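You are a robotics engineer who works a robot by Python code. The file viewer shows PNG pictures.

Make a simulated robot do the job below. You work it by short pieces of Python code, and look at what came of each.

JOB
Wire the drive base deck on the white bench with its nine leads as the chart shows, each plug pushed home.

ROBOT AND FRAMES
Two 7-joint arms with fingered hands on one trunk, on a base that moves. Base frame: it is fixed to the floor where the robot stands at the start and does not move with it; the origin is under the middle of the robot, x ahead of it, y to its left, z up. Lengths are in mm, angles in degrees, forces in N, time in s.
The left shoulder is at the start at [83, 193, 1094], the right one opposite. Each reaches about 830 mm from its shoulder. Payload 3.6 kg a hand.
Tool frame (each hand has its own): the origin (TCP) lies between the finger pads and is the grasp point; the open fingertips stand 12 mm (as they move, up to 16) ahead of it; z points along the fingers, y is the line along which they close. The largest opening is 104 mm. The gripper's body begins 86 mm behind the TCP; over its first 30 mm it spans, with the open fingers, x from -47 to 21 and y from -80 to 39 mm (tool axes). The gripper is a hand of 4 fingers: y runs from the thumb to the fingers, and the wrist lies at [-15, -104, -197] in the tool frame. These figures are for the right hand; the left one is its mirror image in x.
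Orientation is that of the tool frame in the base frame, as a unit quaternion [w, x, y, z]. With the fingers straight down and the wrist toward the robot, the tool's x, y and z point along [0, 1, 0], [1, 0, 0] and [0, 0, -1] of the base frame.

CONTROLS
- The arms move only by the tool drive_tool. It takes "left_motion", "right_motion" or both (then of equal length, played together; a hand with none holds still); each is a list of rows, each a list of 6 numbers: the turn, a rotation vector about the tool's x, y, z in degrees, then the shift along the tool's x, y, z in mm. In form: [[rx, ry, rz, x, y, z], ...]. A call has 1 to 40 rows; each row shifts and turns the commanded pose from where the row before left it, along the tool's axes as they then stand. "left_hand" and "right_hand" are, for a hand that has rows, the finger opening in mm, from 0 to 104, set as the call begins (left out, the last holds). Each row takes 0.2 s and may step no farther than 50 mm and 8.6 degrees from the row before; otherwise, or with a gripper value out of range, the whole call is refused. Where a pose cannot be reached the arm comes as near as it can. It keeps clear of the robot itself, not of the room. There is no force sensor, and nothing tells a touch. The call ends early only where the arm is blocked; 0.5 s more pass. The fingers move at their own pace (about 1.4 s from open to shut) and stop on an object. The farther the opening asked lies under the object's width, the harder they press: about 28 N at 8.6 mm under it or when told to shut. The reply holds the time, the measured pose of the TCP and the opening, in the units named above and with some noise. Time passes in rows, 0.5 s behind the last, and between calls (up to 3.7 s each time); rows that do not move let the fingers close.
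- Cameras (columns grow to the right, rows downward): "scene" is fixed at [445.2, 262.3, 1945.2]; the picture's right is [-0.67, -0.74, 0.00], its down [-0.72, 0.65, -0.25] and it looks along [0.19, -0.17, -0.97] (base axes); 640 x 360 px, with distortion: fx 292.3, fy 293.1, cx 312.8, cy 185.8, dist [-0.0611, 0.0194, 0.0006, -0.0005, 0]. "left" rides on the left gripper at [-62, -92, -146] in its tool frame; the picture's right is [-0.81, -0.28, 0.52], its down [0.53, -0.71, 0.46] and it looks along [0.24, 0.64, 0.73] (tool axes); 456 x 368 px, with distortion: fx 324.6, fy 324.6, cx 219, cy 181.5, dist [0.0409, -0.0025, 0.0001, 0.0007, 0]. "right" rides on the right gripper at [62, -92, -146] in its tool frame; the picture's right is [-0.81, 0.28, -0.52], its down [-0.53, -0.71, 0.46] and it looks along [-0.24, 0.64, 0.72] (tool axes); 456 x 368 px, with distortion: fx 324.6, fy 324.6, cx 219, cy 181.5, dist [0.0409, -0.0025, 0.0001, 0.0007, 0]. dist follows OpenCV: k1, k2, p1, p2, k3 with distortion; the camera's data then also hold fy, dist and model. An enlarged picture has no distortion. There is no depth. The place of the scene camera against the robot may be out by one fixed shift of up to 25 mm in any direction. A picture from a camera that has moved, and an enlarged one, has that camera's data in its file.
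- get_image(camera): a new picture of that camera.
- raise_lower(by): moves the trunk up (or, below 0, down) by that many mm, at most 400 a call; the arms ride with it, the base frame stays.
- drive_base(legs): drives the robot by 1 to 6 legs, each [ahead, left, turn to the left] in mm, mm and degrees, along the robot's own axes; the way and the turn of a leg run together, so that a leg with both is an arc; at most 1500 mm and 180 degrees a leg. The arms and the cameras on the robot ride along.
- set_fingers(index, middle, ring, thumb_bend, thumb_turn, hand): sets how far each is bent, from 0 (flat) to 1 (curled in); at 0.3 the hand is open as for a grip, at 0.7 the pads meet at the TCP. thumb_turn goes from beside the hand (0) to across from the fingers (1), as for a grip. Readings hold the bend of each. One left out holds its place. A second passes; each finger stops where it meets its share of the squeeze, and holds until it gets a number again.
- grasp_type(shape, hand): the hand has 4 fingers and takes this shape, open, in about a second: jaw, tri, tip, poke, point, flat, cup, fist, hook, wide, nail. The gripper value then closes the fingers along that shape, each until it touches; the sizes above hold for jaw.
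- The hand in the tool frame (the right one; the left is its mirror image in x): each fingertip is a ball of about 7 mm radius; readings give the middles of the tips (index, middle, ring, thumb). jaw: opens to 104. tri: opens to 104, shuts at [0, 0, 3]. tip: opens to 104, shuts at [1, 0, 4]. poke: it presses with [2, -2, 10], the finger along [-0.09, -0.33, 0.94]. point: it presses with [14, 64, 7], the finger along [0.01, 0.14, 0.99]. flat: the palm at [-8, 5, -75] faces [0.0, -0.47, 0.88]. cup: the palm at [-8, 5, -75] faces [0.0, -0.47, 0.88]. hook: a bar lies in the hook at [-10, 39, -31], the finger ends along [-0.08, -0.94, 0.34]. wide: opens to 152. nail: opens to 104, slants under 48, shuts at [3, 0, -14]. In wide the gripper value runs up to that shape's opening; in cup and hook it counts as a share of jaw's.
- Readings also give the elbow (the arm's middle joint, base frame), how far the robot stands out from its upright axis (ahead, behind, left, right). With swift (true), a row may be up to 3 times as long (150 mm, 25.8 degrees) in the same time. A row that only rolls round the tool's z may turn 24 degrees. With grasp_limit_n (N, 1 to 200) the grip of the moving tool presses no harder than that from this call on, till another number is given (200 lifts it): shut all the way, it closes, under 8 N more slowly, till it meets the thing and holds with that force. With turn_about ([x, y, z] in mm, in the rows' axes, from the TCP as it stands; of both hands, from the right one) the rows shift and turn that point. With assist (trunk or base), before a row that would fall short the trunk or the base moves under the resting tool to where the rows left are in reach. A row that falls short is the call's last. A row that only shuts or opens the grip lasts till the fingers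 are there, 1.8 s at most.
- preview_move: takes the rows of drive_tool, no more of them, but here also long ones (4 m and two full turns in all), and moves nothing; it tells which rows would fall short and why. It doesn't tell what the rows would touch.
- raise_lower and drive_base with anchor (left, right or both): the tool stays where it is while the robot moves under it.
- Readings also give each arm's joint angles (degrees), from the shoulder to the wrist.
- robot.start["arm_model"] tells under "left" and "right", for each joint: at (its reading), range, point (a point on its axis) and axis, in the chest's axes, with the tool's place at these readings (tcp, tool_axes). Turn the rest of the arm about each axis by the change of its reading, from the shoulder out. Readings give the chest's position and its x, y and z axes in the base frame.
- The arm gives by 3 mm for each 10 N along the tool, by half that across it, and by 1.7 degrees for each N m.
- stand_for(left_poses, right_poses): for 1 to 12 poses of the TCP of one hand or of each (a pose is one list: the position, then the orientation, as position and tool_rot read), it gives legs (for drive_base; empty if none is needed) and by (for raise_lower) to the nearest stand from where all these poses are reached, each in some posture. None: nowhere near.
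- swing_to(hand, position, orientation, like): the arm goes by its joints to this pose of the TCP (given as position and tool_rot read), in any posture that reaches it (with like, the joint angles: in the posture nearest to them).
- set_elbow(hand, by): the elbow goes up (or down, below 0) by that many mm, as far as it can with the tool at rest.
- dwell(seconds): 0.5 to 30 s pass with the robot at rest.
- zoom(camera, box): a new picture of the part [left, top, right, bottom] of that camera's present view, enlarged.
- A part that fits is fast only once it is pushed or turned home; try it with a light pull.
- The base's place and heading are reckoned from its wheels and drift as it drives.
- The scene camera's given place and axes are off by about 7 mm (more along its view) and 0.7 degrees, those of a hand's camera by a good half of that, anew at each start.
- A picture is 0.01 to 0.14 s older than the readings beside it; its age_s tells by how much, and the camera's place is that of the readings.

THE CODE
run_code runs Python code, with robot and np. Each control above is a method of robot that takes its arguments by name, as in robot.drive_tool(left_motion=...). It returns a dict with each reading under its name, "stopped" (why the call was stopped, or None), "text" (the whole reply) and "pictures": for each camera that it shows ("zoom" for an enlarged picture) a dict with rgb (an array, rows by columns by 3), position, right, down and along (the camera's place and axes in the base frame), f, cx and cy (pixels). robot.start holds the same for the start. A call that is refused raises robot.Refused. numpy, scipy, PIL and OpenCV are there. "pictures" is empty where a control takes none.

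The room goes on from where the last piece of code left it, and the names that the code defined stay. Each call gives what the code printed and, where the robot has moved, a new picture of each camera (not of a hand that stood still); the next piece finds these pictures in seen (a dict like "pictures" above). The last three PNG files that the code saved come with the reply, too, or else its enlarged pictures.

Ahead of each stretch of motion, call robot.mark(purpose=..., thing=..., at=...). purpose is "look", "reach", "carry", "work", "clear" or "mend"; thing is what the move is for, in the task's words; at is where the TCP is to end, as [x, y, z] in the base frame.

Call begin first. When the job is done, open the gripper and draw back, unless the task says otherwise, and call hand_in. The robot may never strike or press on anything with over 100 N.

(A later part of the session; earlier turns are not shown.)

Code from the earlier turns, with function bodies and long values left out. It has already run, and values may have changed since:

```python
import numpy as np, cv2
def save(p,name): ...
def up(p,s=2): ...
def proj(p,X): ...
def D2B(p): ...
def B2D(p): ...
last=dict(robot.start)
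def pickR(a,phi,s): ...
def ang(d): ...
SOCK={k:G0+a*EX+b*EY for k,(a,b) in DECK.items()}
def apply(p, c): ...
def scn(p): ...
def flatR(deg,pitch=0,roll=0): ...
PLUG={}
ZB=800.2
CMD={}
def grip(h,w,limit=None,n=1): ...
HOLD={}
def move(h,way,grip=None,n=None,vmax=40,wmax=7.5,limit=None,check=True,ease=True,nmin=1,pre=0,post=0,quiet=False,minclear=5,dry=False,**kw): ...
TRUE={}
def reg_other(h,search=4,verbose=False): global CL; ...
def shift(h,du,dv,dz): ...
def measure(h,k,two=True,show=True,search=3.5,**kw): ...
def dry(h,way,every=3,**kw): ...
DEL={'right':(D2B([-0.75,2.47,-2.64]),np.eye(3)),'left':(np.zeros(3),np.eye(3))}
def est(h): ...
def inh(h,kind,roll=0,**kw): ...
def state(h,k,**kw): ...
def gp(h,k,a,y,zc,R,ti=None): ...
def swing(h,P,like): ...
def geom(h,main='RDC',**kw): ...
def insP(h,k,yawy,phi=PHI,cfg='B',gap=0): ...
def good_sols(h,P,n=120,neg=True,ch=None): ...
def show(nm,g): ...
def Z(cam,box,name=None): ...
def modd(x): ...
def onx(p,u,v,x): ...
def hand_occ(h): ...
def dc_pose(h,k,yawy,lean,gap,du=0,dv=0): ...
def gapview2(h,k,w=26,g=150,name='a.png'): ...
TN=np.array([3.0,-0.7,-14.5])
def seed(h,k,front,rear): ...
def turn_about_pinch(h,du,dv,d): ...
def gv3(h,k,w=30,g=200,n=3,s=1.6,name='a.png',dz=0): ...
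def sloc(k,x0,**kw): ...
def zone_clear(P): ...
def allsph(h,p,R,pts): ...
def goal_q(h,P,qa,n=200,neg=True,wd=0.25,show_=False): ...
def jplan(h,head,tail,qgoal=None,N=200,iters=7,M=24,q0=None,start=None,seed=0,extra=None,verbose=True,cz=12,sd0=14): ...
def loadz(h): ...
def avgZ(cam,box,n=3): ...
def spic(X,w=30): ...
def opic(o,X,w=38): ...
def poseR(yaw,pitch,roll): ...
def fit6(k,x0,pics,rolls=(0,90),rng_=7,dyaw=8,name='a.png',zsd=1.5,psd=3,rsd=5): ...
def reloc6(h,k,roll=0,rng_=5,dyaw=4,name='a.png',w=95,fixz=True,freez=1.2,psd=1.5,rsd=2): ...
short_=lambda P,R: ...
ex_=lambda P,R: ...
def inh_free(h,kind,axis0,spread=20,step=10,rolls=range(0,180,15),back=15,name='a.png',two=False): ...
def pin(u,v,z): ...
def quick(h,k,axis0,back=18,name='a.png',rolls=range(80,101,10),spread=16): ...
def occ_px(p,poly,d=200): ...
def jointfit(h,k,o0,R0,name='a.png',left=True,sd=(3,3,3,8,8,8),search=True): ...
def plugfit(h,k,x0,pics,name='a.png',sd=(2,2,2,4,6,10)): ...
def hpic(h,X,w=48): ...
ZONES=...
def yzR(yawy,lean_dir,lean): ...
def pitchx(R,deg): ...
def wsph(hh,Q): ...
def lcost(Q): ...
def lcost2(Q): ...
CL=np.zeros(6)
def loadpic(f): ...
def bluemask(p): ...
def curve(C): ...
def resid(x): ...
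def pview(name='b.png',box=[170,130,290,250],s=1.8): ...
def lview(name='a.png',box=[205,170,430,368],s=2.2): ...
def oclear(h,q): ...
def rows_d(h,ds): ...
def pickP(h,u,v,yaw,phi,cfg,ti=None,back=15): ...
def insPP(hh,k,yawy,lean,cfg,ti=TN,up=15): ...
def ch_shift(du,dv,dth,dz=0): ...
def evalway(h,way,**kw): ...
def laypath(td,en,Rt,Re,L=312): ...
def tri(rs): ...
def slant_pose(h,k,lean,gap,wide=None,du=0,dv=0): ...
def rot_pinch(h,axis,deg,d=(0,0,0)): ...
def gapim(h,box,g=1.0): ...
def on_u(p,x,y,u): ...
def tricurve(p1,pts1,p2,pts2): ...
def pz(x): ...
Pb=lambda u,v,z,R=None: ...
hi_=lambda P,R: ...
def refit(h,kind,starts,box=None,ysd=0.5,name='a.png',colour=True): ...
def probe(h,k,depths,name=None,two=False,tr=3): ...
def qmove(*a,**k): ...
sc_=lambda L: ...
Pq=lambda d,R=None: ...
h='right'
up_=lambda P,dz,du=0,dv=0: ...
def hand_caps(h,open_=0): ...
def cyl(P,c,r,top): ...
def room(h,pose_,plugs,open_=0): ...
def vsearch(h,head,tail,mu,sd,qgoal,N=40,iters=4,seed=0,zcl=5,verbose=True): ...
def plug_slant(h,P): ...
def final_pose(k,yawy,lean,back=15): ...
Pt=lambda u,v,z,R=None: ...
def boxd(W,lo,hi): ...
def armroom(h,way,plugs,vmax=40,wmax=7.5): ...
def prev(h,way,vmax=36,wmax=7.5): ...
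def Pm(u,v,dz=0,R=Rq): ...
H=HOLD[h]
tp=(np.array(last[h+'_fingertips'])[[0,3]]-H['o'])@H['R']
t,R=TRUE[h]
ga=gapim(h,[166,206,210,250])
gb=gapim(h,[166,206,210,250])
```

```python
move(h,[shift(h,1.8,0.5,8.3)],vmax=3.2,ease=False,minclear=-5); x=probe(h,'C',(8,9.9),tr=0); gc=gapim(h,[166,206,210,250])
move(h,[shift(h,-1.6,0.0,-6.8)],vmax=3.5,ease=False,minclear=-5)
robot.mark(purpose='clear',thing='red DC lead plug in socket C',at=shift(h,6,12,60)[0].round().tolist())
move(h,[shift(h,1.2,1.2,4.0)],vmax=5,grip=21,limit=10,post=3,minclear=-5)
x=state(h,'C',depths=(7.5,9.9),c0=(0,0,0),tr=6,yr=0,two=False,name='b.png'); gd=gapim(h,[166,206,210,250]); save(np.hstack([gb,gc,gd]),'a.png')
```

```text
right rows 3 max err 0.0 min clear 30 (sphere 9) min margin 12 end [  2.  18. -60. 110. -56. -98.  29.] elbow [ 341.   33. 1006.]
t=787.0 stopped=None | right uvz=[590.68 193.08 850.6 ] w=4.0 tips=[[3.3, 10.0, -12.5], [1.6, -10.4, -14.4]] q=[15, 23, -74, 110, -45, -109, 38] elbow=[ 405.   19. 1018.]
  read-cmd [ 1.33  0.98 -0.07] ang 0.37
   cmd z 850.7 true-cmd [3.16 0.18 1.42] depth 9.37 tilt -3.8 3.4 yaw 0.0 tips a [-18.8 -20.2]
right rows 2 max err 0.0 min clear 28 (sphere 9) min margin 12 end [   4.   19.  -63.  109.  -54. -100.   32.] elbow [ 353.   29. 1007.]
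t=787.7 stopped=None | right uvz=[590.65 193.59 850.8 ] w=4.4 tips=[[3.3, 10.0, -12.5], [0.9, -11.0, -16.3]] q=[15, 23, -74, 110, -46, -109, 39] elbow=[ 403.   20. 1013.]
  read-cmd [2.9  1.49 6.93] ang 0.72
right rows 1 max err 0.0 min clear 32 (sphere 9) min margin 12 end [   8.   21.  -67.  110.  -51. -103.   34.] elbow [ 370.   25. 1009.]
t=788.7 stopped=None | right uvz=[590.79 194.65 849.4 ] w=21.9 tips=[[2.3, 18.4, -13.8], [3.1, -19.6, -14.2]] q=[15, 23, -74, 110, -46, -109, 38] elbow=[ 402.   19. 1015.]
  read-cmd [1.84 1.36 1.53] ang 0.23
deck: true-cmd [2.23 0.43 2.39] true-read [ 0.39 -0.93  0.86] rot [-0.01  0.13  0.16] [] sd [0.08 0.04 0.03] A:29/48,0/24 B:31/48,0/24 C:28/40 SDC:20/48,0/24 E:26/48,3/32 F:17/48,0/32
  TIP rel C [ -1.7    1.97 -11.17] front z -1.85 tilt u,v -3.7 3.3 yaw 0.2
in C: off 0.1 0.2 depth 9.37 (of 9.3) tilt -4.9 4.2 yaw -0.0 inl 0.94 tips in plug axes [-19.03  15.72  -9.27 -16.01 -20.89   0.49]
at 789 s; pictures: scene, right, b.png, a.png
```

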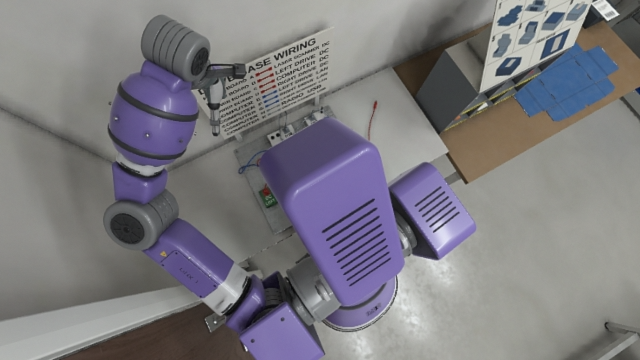

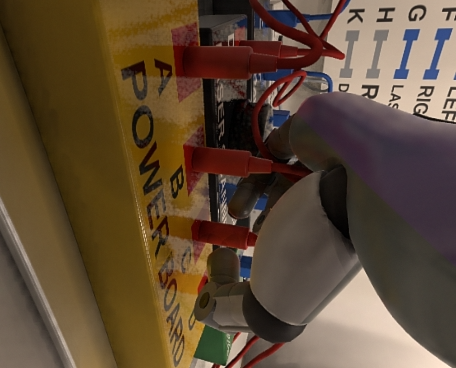

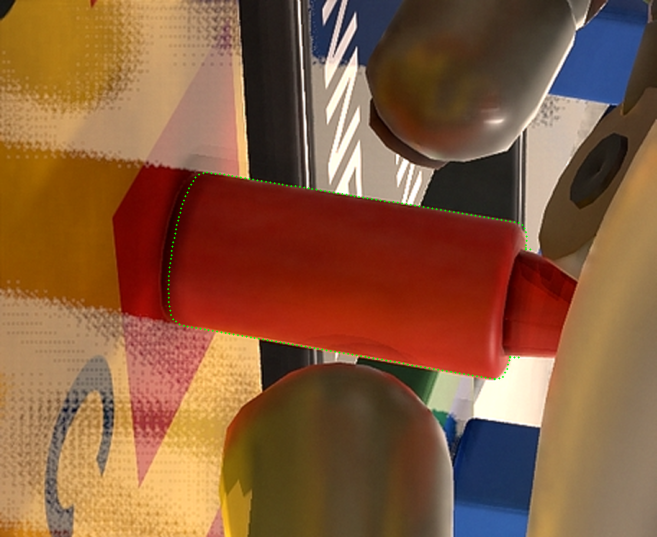

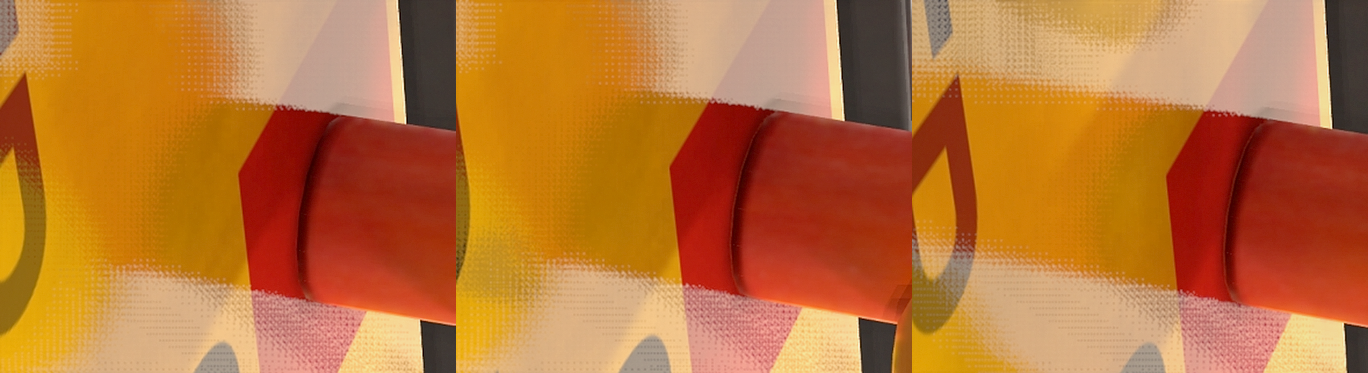

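```python
k='r1b'; X=D2B([812,-182,806]); r=fit6(k,(822,-191,-46),[spic(X,26)],rolls=(0,),name='b.png',zsd=.1,psd=.5,rng_=4); PLUG[k]=np.r_[r[0][0],r[0][1]-1.5,ZB+6,r[0][3]]
for phi in (58,62,68):
  for px in (1.5,):
    Rn=pitchx(pickR(ang(PLUG[k][3]),phi,1),px); P=gp(h,k,-17.5,0,6.6,Rn,ti=TN); g=good_sols(h,P); print(phi,g and (g[0].round(),round(g[1]),round(g[2])))
PHIn=61; Rn=pitchx(pickR(ang(PLUG[k][3]),PHIn,1),1.5); P=gp(h,k,-17.5,0,6.6,Rn,ti=TN)
head=[shift(h,-0.5,3,12),shift(h,8,6,52),shift(h,38,-6,108)]
for w in head: print(room(h,w,['A','B','C']))
way=jplan(h,head,[up_(P,80),up_(P,24)],extra=short_,iters=8,cz=18)
print(evalway(h,way+[P])); dry(h,way+[P],every=2)
```

```text
r1b roll 0 [ 819.39 -187.97  806.17  -43.81    0.19    7.68] score 0.65 0.8
58 (array([ 50.,   5.,  60.,  30., -93., -60., 145.]), 27, 10)
62 (array([ 46.,  15.,  16.,  26., -47., -72., 146.]), 24, 13)
68 None
{'dome': (28, 1), 'face': (23, 3), 'A': (26, 2), 'A~': (6, 13), 'B': (17, 2), 'B~': (10, 9), 'C': (6, 0), 'C~': (6, 11)}
{'dome': (50, 1), 'face': (63, 3), 'A': (61, 2), 'A~': (39, 2), 'B': (41, 0), 'B~': (30, 7), 'C': (26, 3), 'C~': (4, 3)}
{'dome': (95, 0), 'face': (119, 3), 'A': (121, 6), 'A~': (98, 6), 'B': (95, 5), 'B~': (72, 5), 'C': (82, 5), 'C~': (54, 5)}
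cost 42.7 pen(marg,sing,clear,cords,other,body,cam) [0. 0. 0. 0. 0. 0. 0.] from [   1.   12.  -49.  127.  -58. -100.    4.] to [ 39.   8.  29.  58. -55. -83. 126.]
{'n': 28, 'err': np.float64(0.0), 'clear': 12, 'marg': 11, 'q6': 70, 'oc': 274, 'cam': 0, 'dq': 12, 'end': array([ 46.,  13.,  28.,  28., -59., -70., 145.])}
right rows 28 max err 0.0 min clear 12 (sphere 9) min margin 11 end [ 46.  13.  28.  28. -59. -70. 145.] elbow [ 564.   52. 1090.]
[589. 197. 869.] [   6.   20.  -65.  113.  -54. -104.   29.] 0.0 53 [ 362.   30. 1007.]
[613. 195. 938.] [   1.   13.  -52.  124.  -60. -100.    9.] 0.0 103 [ 334.   60. 1001.]
[657. 155. 969.] [  1.   8. -38. 127. -59. -96.   5.] 0.0 130 [338.  81. 998.]
[695.  93. 979.] [  3.   7. -24. 125. -56. -93.  10.] 0.0 148 [353.  85. 998.]
[719.  37. 986.] [  6.   6. -13. 123. -53. -91.  16.] 0.0 153 [371.  87. 999.]
[734. -13. 985.] [  9.   5.  -3. 119. -51. -89.  25.] 0.0 157 [ 387.   85. 1000.]
[746. -56. 977.] [ 12.   5.   5. 114. -50. -87.  35.] 0.0 150 [ 403.   84. 1003.]
[757. -90. 961.] [ 15.   5.  11. 108. -49. -85.  48.] 0.0 135 [ 419.   84. 1006.]
[ 770. -117.  939.] [ 18.   5.  15.  99. -50. -83.  62.] 0.0 105 [ 437.   85. 1011.]
[ 782. -138.  915.] [ 22.   5.  18.  89. -53. -82.  79.] 0.0 78 [ 457.   86. 1017.]
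[ 793. -158.  894.] [ 27.   5.  21.  78. -56. -81.  96.] 0.0 57 [ 480.   84. 1027.]
[ 801. -175.  882.] [ 33.   6.  24.  68. -58. -81. 112.] 0.0 51 [ 507.   80. 1041.]
[ 807. -181.  872.] [ 38.   7.  28.  60. -57. -83. 123.] 0.0 65 [ 533.   77. 1059.]
[ 808. -181.  810.] [ 42.  10.  29.  40. -57. -74. 138.] 0.0 34 [ 550.   62. 1075.]
every row is in reach
at 789 s; pictures: scene, b.png
```

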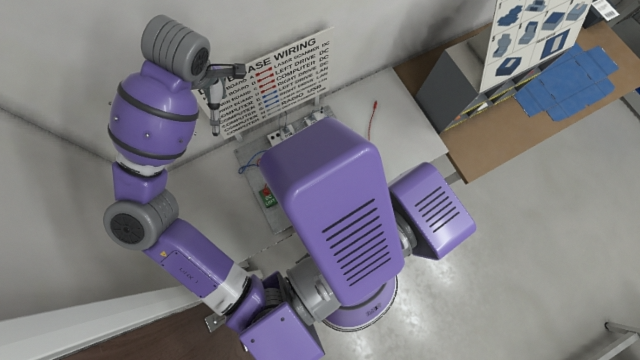

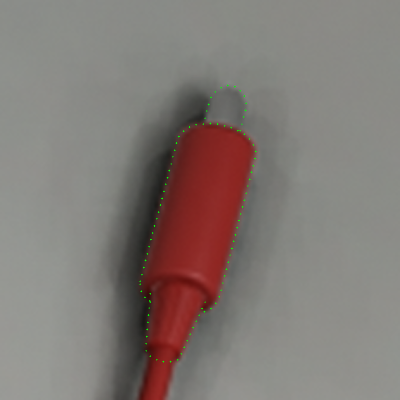

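```python
way[1]=shift(h,3,8,54)
robot.mark(purpose='reach',thing='red DC lead plug for COMPUTER DC',at=P[0].round().tolist())
DEL[h]=(D2B([1.3,0.3,2.3]),DEL[h][1])
move(h,way,vmax=38,post=1)
x=reloc6(h,k,0,fixz=False,psd=4,rng_=7)
```

```text
right rows 28 max err 0.0 min clear 36 (sphere 9) min margin 11 end [ 42.  10.  29.  41. -57. -75. 137.] elbow [ 549.   63. 1074.]
t=794.8 stopped=None | right uvz=[ 807.   -179.34  814.2 ] w=21.5 tips=[[3.4, 18.8, -14.7], [2.2, -18.1, -14.5]] q=[41, 14, 18, 41, -47, -78, 140] elbow=[ 545.   48. 1077.]
  read-cmd [-0.69  1.38  1.1 ] ang 0.16
r1b [ 819.32 -189.17  806.47  -45.32    2.41    0.95] dz 0.29 +- 0.54 score 0.75 0.76 tips(a,left,up) [-17.39 -19.7   29.83 -18.85  17.15  28.23]
at 795 s; pictures: scene, right, a.png
```

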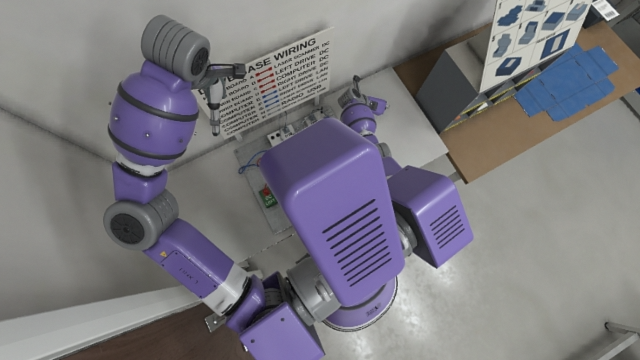

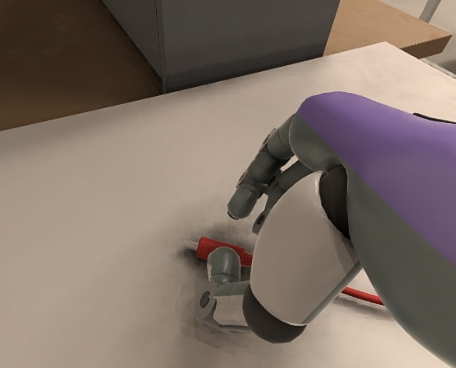

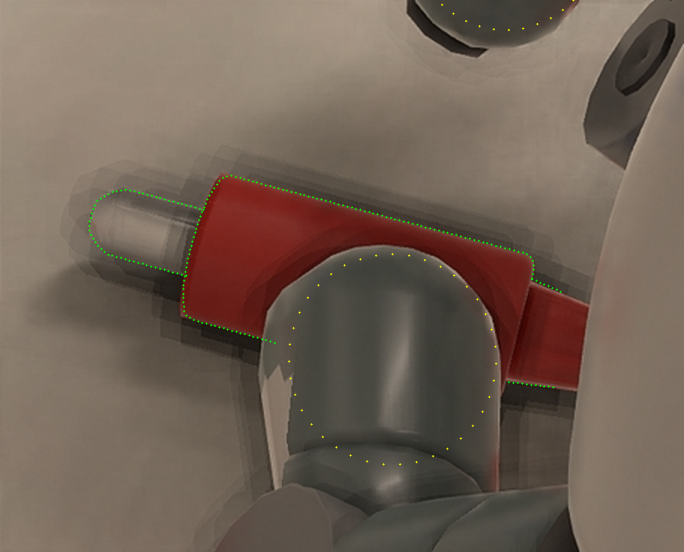

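```python
Rn=pitchx(pickR(ang(PLUG[k][3]),PHIn,1),0.5); P=gp(h,k,-17.5,0,6.3,Rn,ti=TN)
move(h,[up_(P,12),P],vmax=9,minclear=-5)
x=reloc6(h,k,0,fixz=False,name='b.png',psd=4)
tips=(est(h)[0]+np.array(last[h+'_fingertips'])[[0,3]]@est(h)[1].T-D2B(x[:3]))@flatR(x[3])
if abs(tips[:,1].mean())<2.5 and -20<tips[:,0].mean()<-14 and tips[:,2].mean()<2.3:
    grip(h,0,limit=6)
    robot.mark(purpose='carry',thing='red DC lead plug for COMPUTER DC',at=shift(h,-8,10,42)[0].round().tolist())
    move(h,[shift(h,0,0,16),shift(h,-8,10,42)],vmax=11,limit=10,minclear=-5)
    x=inh(h,'dc',phi=PHIn,back=17,rots=[(0,b,c) for b in range(-10,21,5) for c in (-8,-4,0,4,8)])
```

```text
right rows 4 max err 0.0 min clear 13 (sphere 9) min margin 24 end [ 46.  15.  19.  26. -50. -72. 147.] elbow [ 564.   44. 1093.]
t=796.0 stopped=None | right uvz=[ 807.51 -180.13  793.8 ] w=21.7 tips=[[3.4, 18.8, -14.7], [3.1, -17.7, -16.6]] q=[45, 15, 18, 29, -48, -73, 146] elbow=[ 562.   45. 1088.]
  read-cmd [-0.71  0.6   3.73] ang 0.22
r1b [ 820.12 -188.06  805.5   -44.     -0.71    0.29] dz -0.67 +- 0.29 score 0.84 0.84 tips(a,left,up) [-17.58 -20.44   7.49 -17.77  16.08   8.73]
t=796.7 stopped=None | right uvz=[ 807.83 -180.57  794.  ] w=11.8 tips=[[3.0, 11.4, -13.7], [3.1, -14.3, -14.9]] q=[45, 15, 18, 29, -48, -73, 146] elbow=[ 562.   45. 1088.]
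right rows 6 max err 0.0 min clear 18 (sphere 9) min margin 27 end [ 37.  11.  21.  52. -48. -83. 135.] elbow [ 528.   61. 1059.]
t=798.3 stopped=None | right uvz=[ 801.23 -170.49  833.6 ] w=5.7 tips=[[3.7, 9.0, -13.0], [3.2, -12.9, -14.8]] q=[36, 11, 19, 53, -46, -84, 135] elbow=[ 525.   56. 1059.]
  read-cmd [1.01 0.25 1.53] ang 0.14
inhand x [-0.37 -0.31  2.37 -0.   -0.03 -4.57] inl 0.92 tip [24.94 -4.35  0.74] centre-mid [-0.33  2.37] back 16.7
  tips in plug axes [-16.87  11.3   -1.7  -16.43 -10.63  -3.03]
at 798 s; pictures: scene, right, b.png, a.png
```

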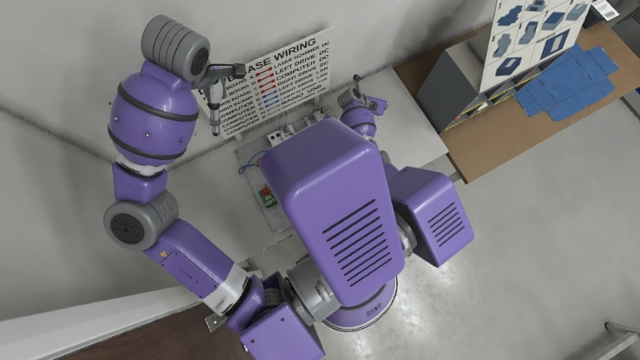

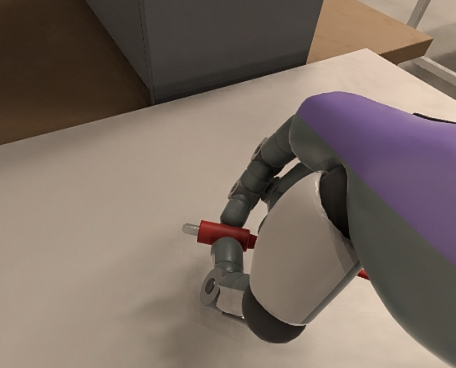

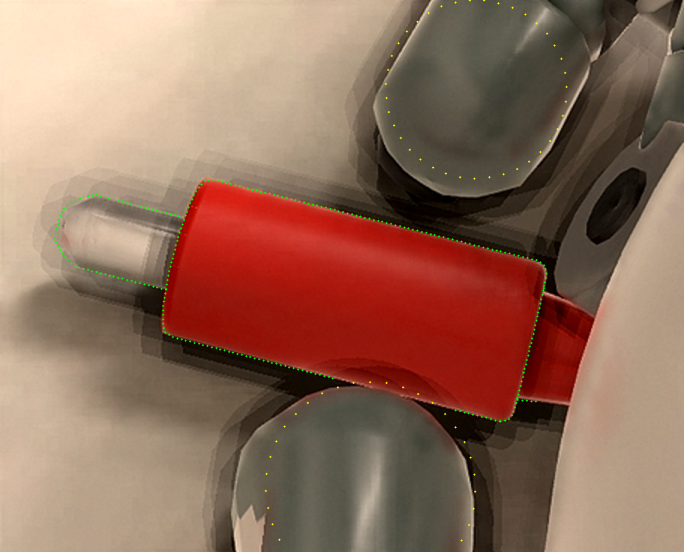

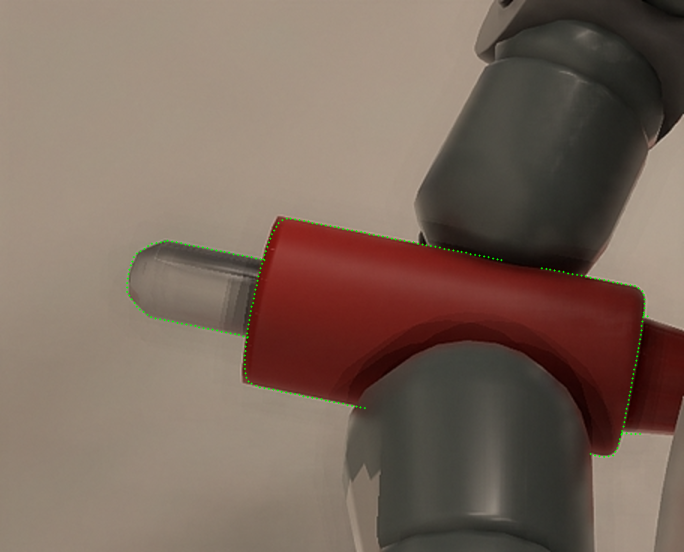

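```python
reg_other(h,search=5,verbose=False)
ql=apply(avgZ('left',[285,110,425,260],2),CL); im=up(ql,2).copy()
for s in ('CDC','E','LLAN','LDC','SDC'):
    u=proj(ql,SOCK[s]); cv2.circle(im,(int(u[0]*2),int(u[1]*2)),3,(255,255,0),-1)
save(im,'a.png'); qs=scn(avgZ('scene',[230,140,290,200],2)); save(up(qs,2),'b.png'); print(ql['rgb'].shape,B2D(ql['position']))
```

```text
few sockets for the other camera ['CDC']
(373, 456, 3) [ 667.01  336.22 1539.8 ]
at 798 s; pictures: a.png, b.png
```

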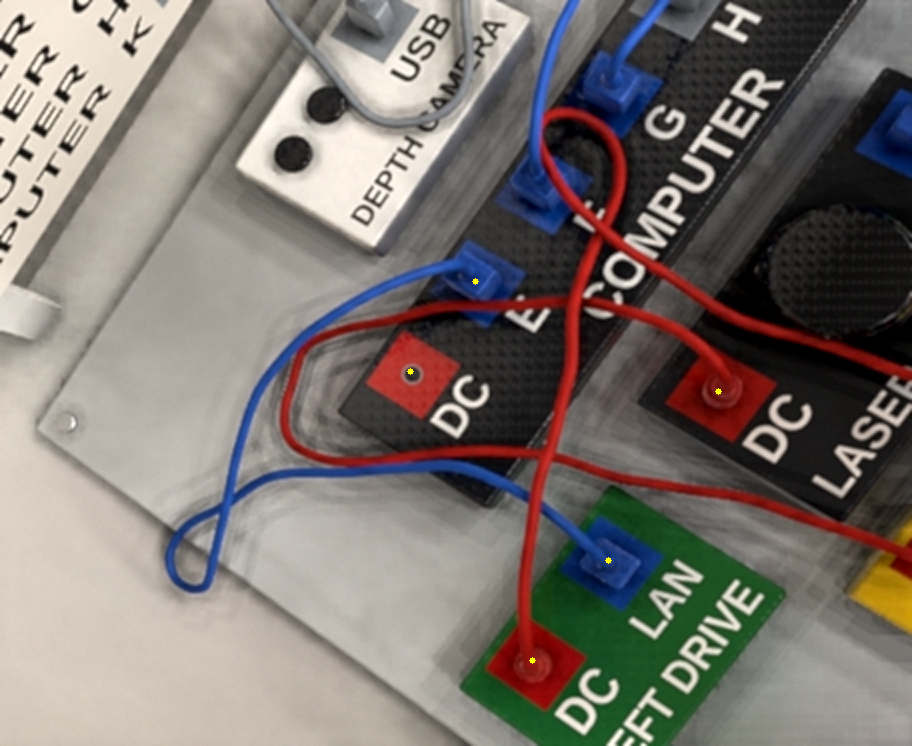

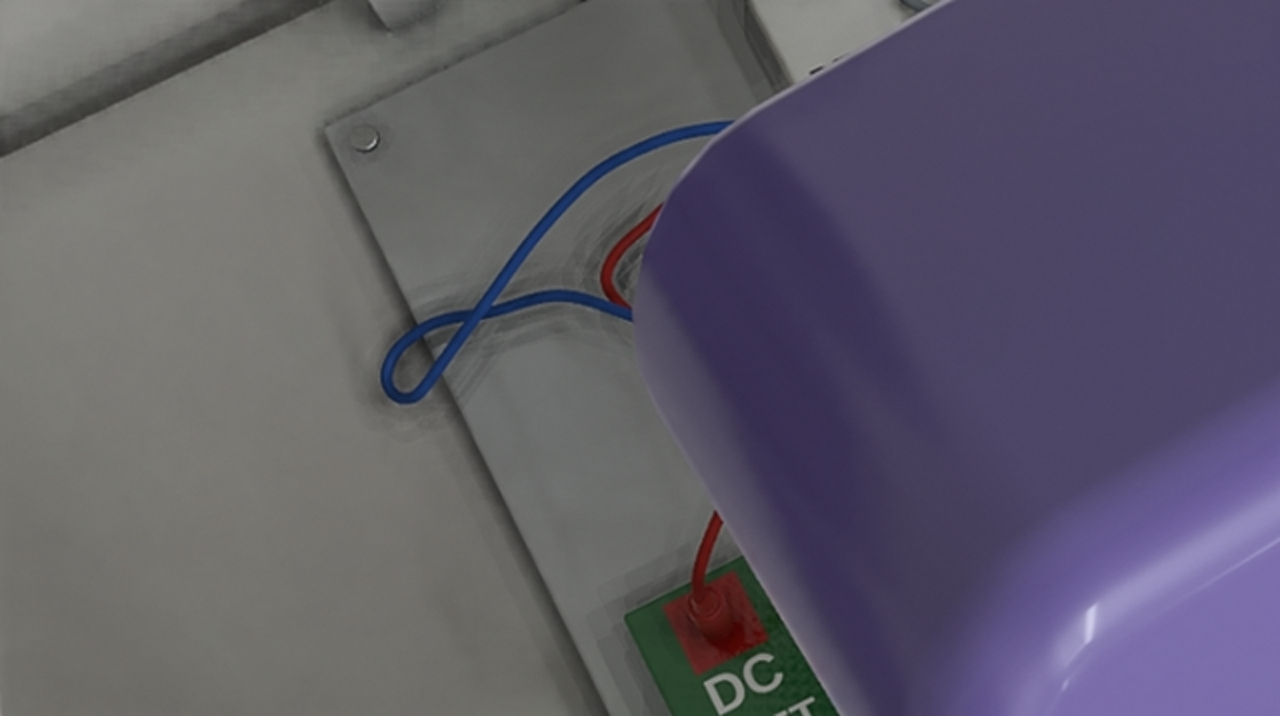

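```python
k='CDC'; YY=35; LN=50
ZONES.append(([600,170,0],[800,420,930])); ZONES.append(([570,180,0],[640,310,930]))
tail=[dc_pose(h,k,YY-5,LN-3,120,4,-12),dc_pose(h,k,YY,LN,80,2,0),dc_pose(h,k,YY,LN,52)]
g=good_sols(h,tail[0]); print(g[0].round(),g[1])
way=jplan(h,[shift(h,-12,18,50)],tail,qgoal=g[0],extra=short_,iters=8,cz=22)
fin=[dc_pose(h,k,YY,LN,-9,-4,6)]
print(evalway(h,way+fin),armroom(h,way+fin,['A','B','C','D','SDC','LLAN','LDC','E'])); dry(h,way+fin,every=2); print(room(h,fin[0],['E','LLAN','LDC','SDC']))
```

```text
[ 28.   2. -48. 102. -38. -87.   4.] 25.327867143672208
cost 45.9 pen(marg,sing,clear,cords,other,body,cam) [0. 0. 0. 0. 0. 0. 0.] from [ 32.   8.  20.  70. -48. -93. 126.] to [ 28.   3. -49. 102. -38. -87.   5.]
{'n': 29, 'err': np.float64(0.0), 'clear': 27, 'marg': 19, 'q6': 71, 'oc': 180, 'cam': 0, 'dq': 10, 'end': array([ 26.,   3., -57.,  79., -45., -71.,  24.])} {'A': (53, 6), 'B': (66, 21), 'C': (75, 33), 'D': (95, 59), 'SDC': (52, 44), 'LLAN': (22, -15), 'LDC': (28, -6), 'E': (12, 6)}
right rows 29 max err 0.0 min clear 27 (sphere 10) min margin 19 end [ 26.   3. -57.  79. -45. -71.  24.] elbow [ 459.  131. 1020.]
[ 794. -163.  852.] [ 34.  10.  20.  60. -47. -87. 132.] 0.0 68 [ 516.   65. 1051.]
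[ 792. -148.  903.] [ 30.   8.  18.  77. -48. -92. 118.] 0.0 61 [ 495.   74. 1037.]
[ 806. -136.  930.] [ 26.   9.  15.  86. -47. -89. 106.] 0.0 60 [ 479.   70. 1030.]
[ 811. -103.  952.] [ 22.   9.  10.  95. -44. -89.  93.] 0.0 74 [ 461.   69. 1022.]
[810. -63. 968.] [ 20.   9.   5. 103. -42. -89.  80.] 0.0 94 [ 446.   68. 1017.]
[805. -20. 983.] [ 18.  10.   0. 110. -39. -91.  68.] 0.0 118 [ 437.   67. 1014.]
[800.  24. 996.] [ 18.  10.  -5. 115. -37. -93.  56.] 0.0 115 [ 436.   70. 1014.]
[ 799.   69. 1007.] [ 19.   9. -11. 117. -36. -95.  44.] 0.0 109 [ 444.   78. 1015.]
[ 803.  117. 1014.] [ 22.   7. -17. 116. -36. -96.  33.] 0.0 99 [ 457.   92. 1019.]
[ 807.  167. 1015.] [ 25.   5. -24. 113. -37. -95.  24.] 0.0 92 [ 468.  107. 1022.]
[ 808.  216. 1010.] [ 27.   4. -32. 109. -37. -93.  16.] 0.0 92 [ 475.  119. 1025.]
[801. 264. 998.] [ 28.   3. -40. 106. -38. -91.  10.] 0.0 103 [ 476.  127. 1027.]
[787. 308. 978.] [ 28.   3. -48. 102. -38. -88.   5.] 0.0 123 [ 475.  132. 1026.]
[783. 323. 904.] [ 26.   4. -54.  91. -42. -77.  14.] 0.0 84 [ 462.  122. 1020.]
[779. 329. 848.] [ 26.   3. -57.  79. -45. -71.  24.] 0.0 27 [ 459.  131. 1020.]
every row is in reach
{'dome': (80, 4), 'face': (8, 5), 'E': (27, 3), 'E~': (33, 3), 'LLAN': (18, 6), 'LLAN~': (-1, 15), 'LDC': (27, 15), 'LDC~': (3, 15), 'SDC': (49, 6), 'SDC~': (50, 6)}
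at 798 s; pictures: scene
```

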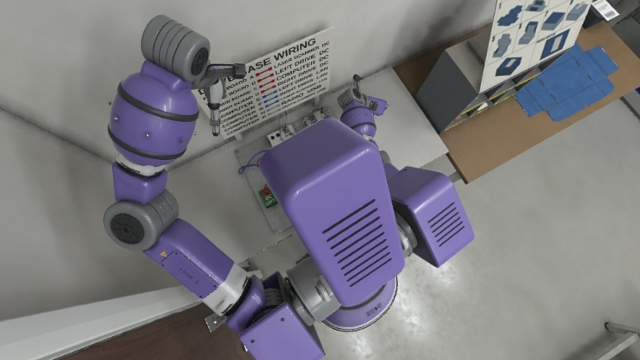

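```python
robot.mark(purpose='carry',thing='red DC lead plug for COMPUTER DC',at=tail[-1][0].round().tolist())
r=move(h,way[:-1],vmax=36,post=1)
x=inh(h,'dc',phi=PHIn,back=17,rots=[(0,b,c) for b in range(-15,41,5) for c in (-8,-4,0,4,8)],rng_=7)
lview('b.png',box=[256,10,456,260],s=2.2)
```

```text
right rows 27 max err 0.0 min clear 58 (sphere 10) min margin 19 end [ 27.   4. -53.  96. -40. -80.   9.] elbow [ 469.  123. 1023.]
t=804.2 stopped=None | right uvz=[788.3  324.03 939.1 ] w=5.4 tips=[[3.7, 9.0, -13.0], [1.8, -13.2, -14.9]] q=[36, 9, -63, 96, -32, -87, 17] elbow=[ 507.  105. 1042.]
  read-cmd [3.39 1.02 2.47] ang 0.28
inhand x [ 0.42 -0.14  2.78 -0.    6.1  -2.96] inl 0.9 tip [26.01 -3.6  -1.08] centre-mid [-0.14  2.79] back 17.1
  tips in plug axes [-16.45  11.27  -2.36 -17.8  -11.03  -3.25]
at 804 s; pictures: scene, right, a.png, b.png
```

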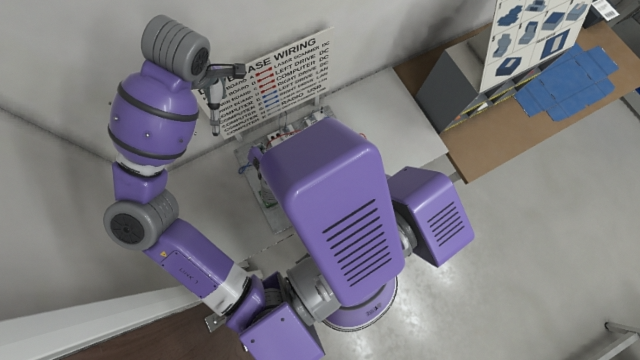

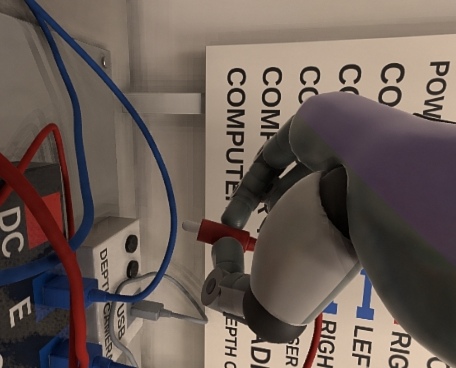

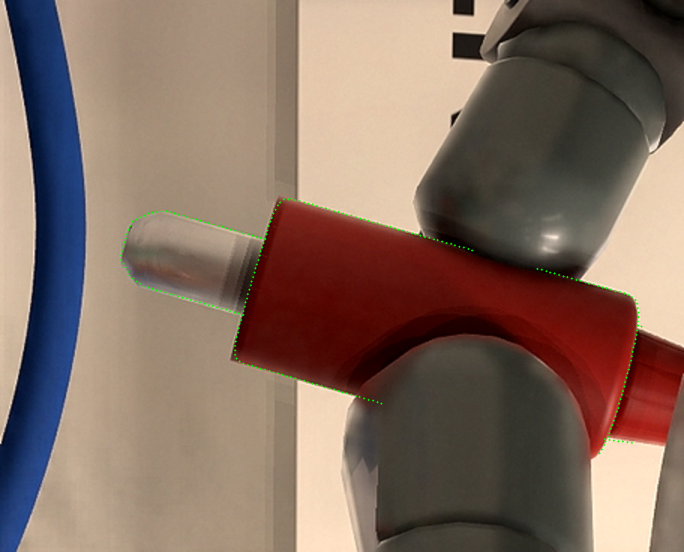

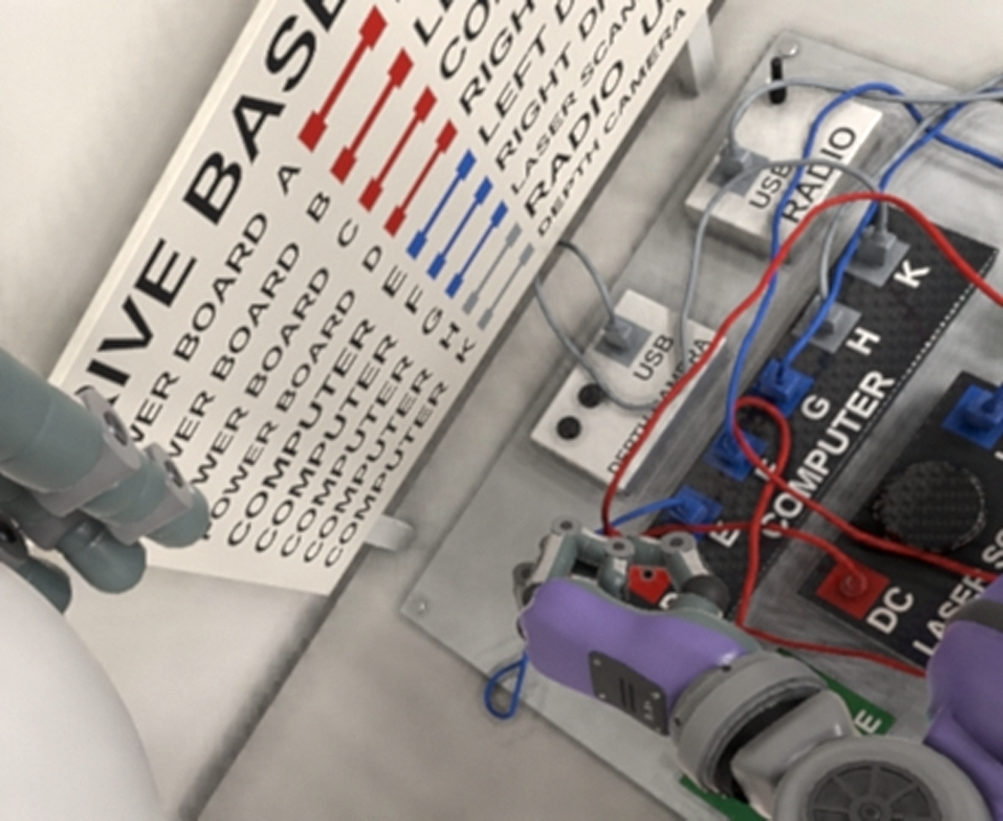

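```python
DEL[h]=(D2B([3.0,0.5,3.0]),DEL[h][1])
P=dc_pose(h,k,YY,LN,15)
move(h,[dc_pose(h,k,YY,LN,45,0,2),P],vmax=12,post=1)
e=measure(h,k,two=False,search=4.5); lview('b.png',box=[290,130,420,260],s=2)
```

```text
right rows 7 max err 0.0 min clear 53 (sphere 10) min margin 29 end [ 32.   8. -65.  85. -35. -79.  24.] elbow [ 492.  110. 1033.]
t=805.9 stopped=None | right uvz=[782.92 322.03 872.  ] w=5.4 tips=[[3.7, 9.0, -13.0], [1.8, -13.2, -14.9]] q=[34, 8, -66, 85, -34, -80, 24] elbow=[ 499.  110. 1036.]
  read-cmd [0.67 1.03 1.54] ang 0.20
deck: true-cmd [1.88 1.28 3.03] true-read [1.21 0.24 1.49] rot [-0.07  0.25 -0.05] [] sd [0.14 0.09 0.08] CDC:36/48,23/24 E:30/48,0/32 F:19/26,5/21 DUSB:12/24,4/12
  TIP rel CDC [-1.13  0.77 15.03] front z 23.97 tilt u,v -9.9 13.6 yaw 35.4
inhand x [ 2.45 -0.22  2.69 -0.    6.44 -3.08] inl 0.71 tip [26.04 -3.61 -1.08] centre-mid [-0.1   2.93] back 17.1
  TIP rel CDC [-1.16  0.78 15.01] front z 23.93 tilt u,v -10.1 13.8 yaw 35.4
at 806 s; pictures: scene, right, a.png, b.png
```

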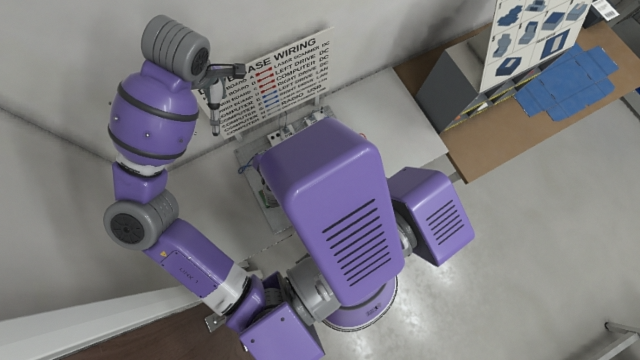

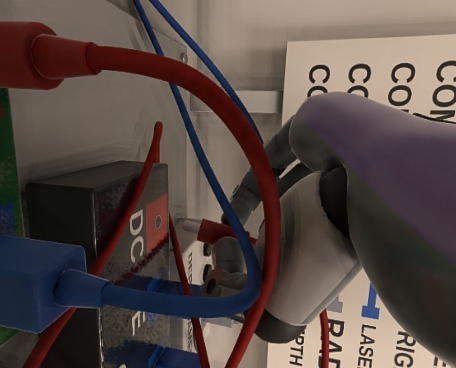

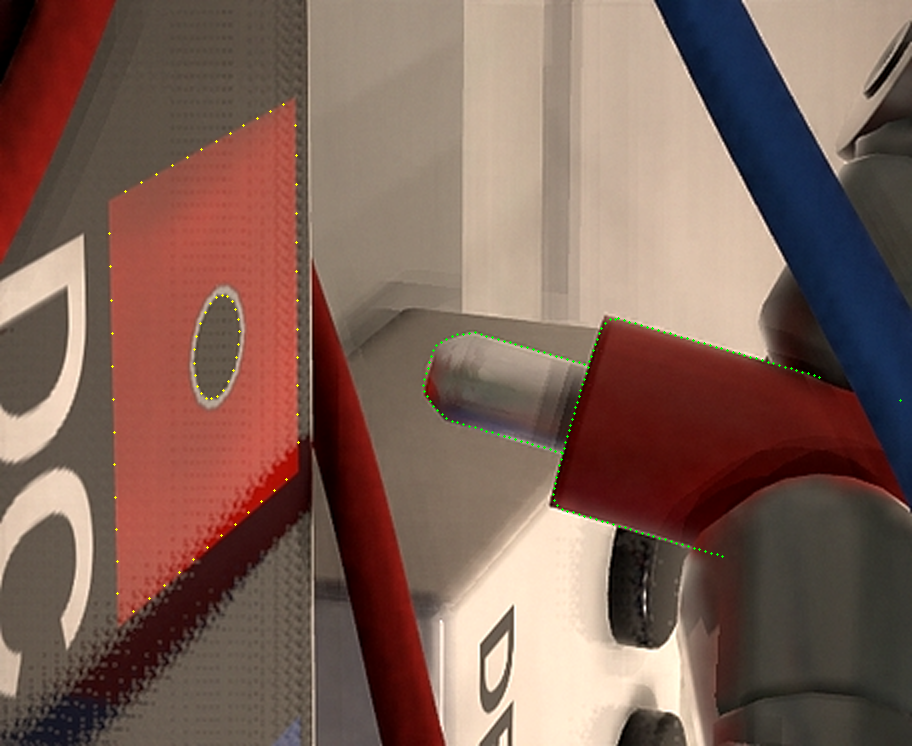

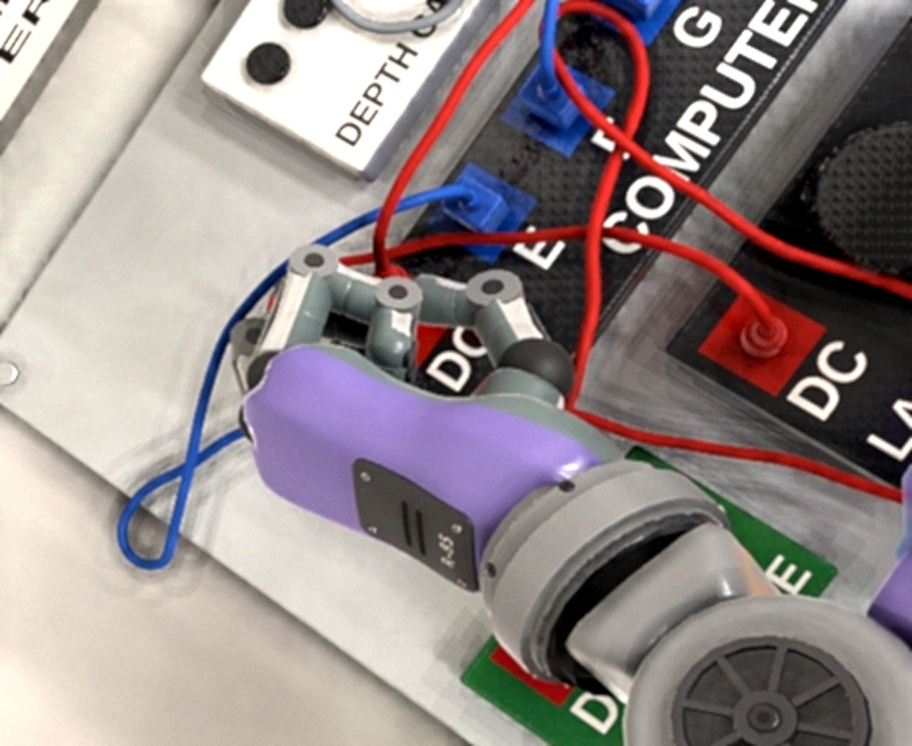

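```python
P=dc_pose(h,k,YY,LN,2.3,0.2,-0.3)
robot.mark(purpose='work',thing='red DC lead plug into COMPUTER DC',at=P[0].round().tolist())
move(h,[P],vmax=6,post=1)
e=measure(h,k,two=False)
```

```text
right rows 4 max err 0.0 min clear 40 (sphere 10) min margin 31 end [ 33.   8. -66.  82. -35. -77.  27.] elbow [ 494.  110. 1034.]
t=807.3 stopped=None | right uvz=[783.34 320.38 859.8 ] w=5.4 tips=[[3.7, 9.0, -13.0], [1.8, -13.2, -14.9]] q=[33, 8, -66, 82, -35, -78, 26] elbow=[ 497.  109. 1033.]
  read-cmd [-0.22  0.49  2.04] ang 0.40
deck: true-cmd [1.98 0.24 3.61] true-read [ 2.2  -0.25  1.56] rot [-0.08  0.17 -0.02] [] sd [0.12 0.08 0.06] LLAN:11/25,0/17 CDC:26/45,24/24 E:30/48,0/32 F:18/25,6/17
  TIP rel CDC [ 0.27 -1.37  2.87] front z 11.80 tilt u,v -10.1 13.8 yaw 35.5
inhand x [ 2.44 -0.23  2.69 -0.    6.31 -3.21] inl 0.73 tip [26.02 -3.68 -1.04] centre-mid [-0.11  2.93] back 17.1
  TIP rel CDC [ 0.24 -1.45  2.86] front z 11.79 tilt u,v -10.1 13.7 yaw 35.5
at 807 s; pictures: scene, right, a.png
```

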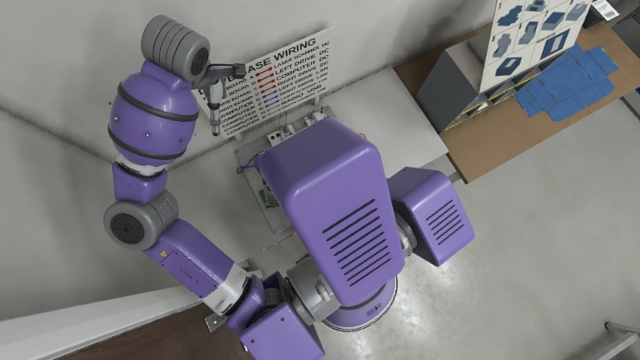

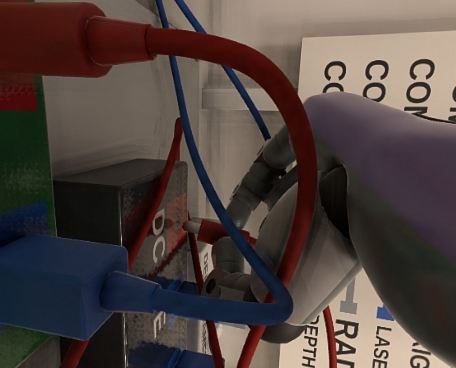

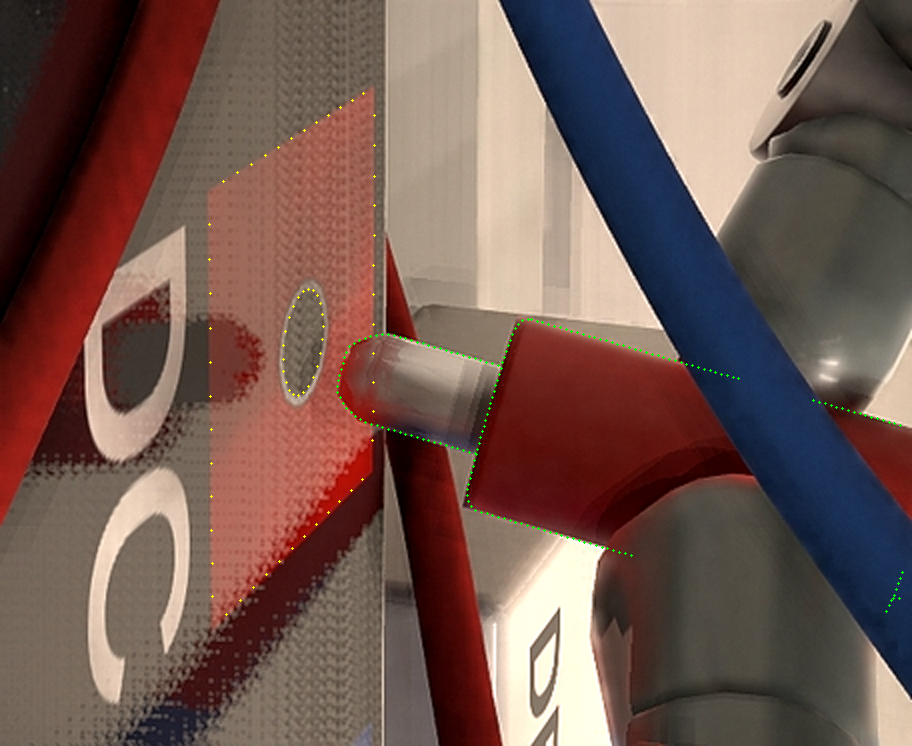

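```python
move(h,[shift(h,0.4,1.1,-1.6),shift(h,0.0,1.6,-5.2)],vmax=1.9,ease=False,minclear=-5)
e=measure(h,k,two=False)
```

```text
right rows 3 max err 0.0 min clear 35 (sphere 10) min margin 30 end [ 33.   7. -67.  81. -36. -77.  28.] elbow [ 494.  112. 1034.]
t=808.5 stopped=None | right uvz=[784.67 321.65 854.4 ] w=5.4 tips=[[3.7, 9.0, -13.0], [1.8, -13.2, -14.9]] q=[33, 7, -66, 81, -36, -77, 27] elbow=[ 494.  116. 1033.]
  read-cmd [1.1  0.16 1.84] ang 0.40
deck: true-cmd [2.28 0.78 4.4 ] true-read [1.17 0.62 2.56] rot [-0.08  0.06  0.13] [] sd [0.13 0.09 0.06] LLAN:16/29,0/23 CDC:29/45,10/16 E:26/48,1/32
  TIP rel CDC [ 0.65  0.68 -1.63] front z 7.31 tilt u,v -9.8 13.6 yaw 35.6
inhand x [ 2.19 -0.38  2.61  0.    6.53 -5.42] inl 0.71 tip [25.81 -4.77 -1.36] centre-mid [-0.21  2.82] back 16.9
  TIP rel CDC [-0.31  0.14 -1.32] front z 7.60 tilt u,v -11.7 12.5 yaw 36.0
at 808 s; pictures: scene, right, a.png
```

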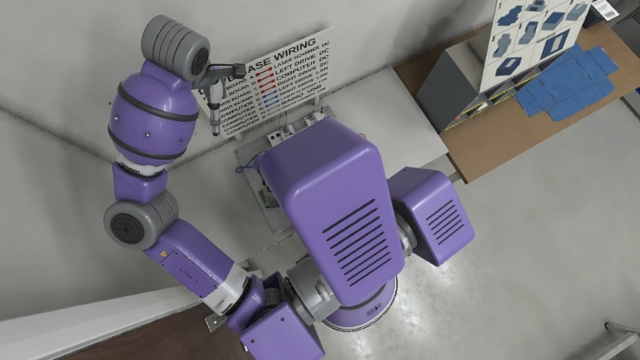

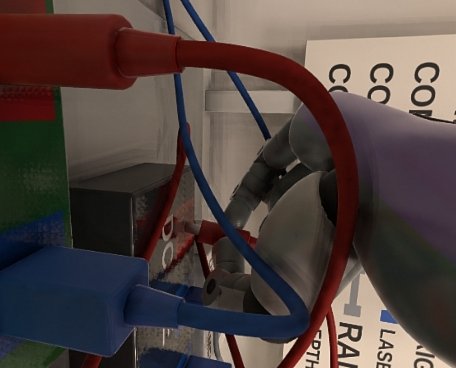

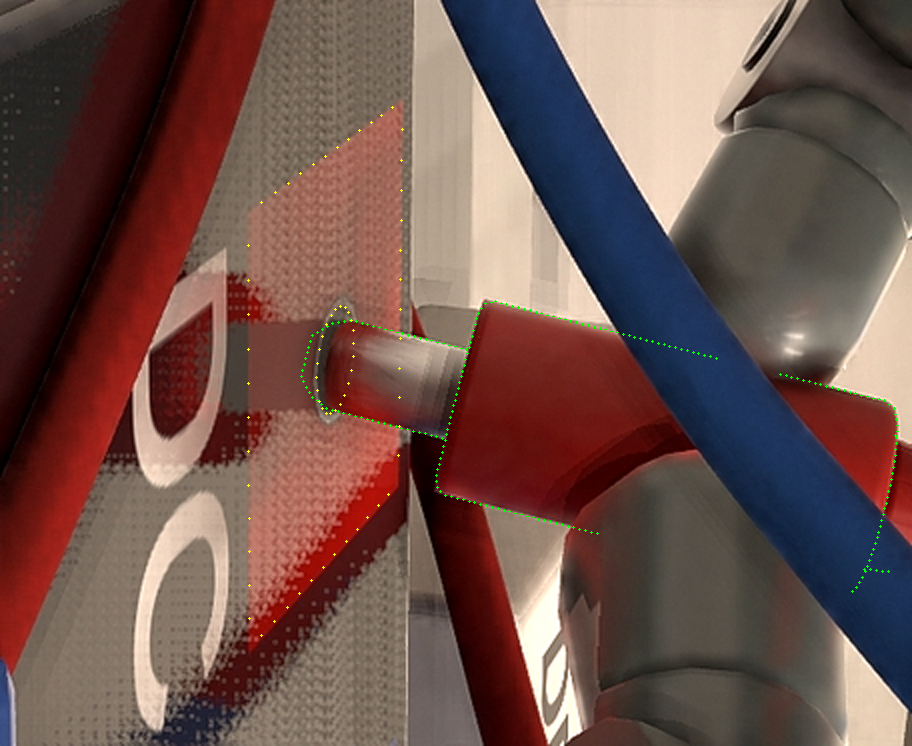

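```python
move(h,[shift(h,-1.2,1.4,-1.7),shift(h,-3.4,3.7,-3.4),shift(h,-5.3,5.6,-4.6)],vmax=2.2,ease=False,minclear=-5)
x=state(h,k,depths=(2,9),c0=(0,0,0),tr=9,yr=0,two=False)
t,R=TRUE[h]; print(B2D(t-CMD[h][0]))
```

```text
right rows 5 max err 0.0 min clear 30 (sphere 10) min margin 30 end [ 33.   7. -67.  80. -36. -77.  28.] elbow [ 491.  117. 1033.]
t=809.7 stopped=None | right uvz=[780.88 328.01 851.6 ] w=4.8 tips=[[3.0, 9.0, -12.8], [0.6, -12.9, -14.5]] q=[33, 6, -67, 80, -37, -77, 28] elbow=[ 493.  117. 1032.]
  read-cmd [2.61 0.92 3.64] ang 0.45
deck: true-cmd [3.21 0.63 5.48] true-read [ 0.6  -0.29  1.84] rot [-0.08  0.21  0.05] [] sd [0.04 0.03 0.02] LDC:14/32,0/24 LLAN:26/39,0/32 CDC:30/43,6/12 E:18/48,3/32
  TIP rel CDC [-4.63  5.59 -4.88] front z 4.05 tilt u,v -11.5 12.5 yaw 35.9
in CDC: off 0.2 -0.1 depth 4.51 (of 9.3) tilt -5.2 2.3 yaw -0.0 inl 0.80 tips in plug axes [-16.23   6.74  -8.88 -16.82 -11.31   3.87]
[3.21 0.63 5.48]
at 810 s; pictures: scene, right, a.png
```

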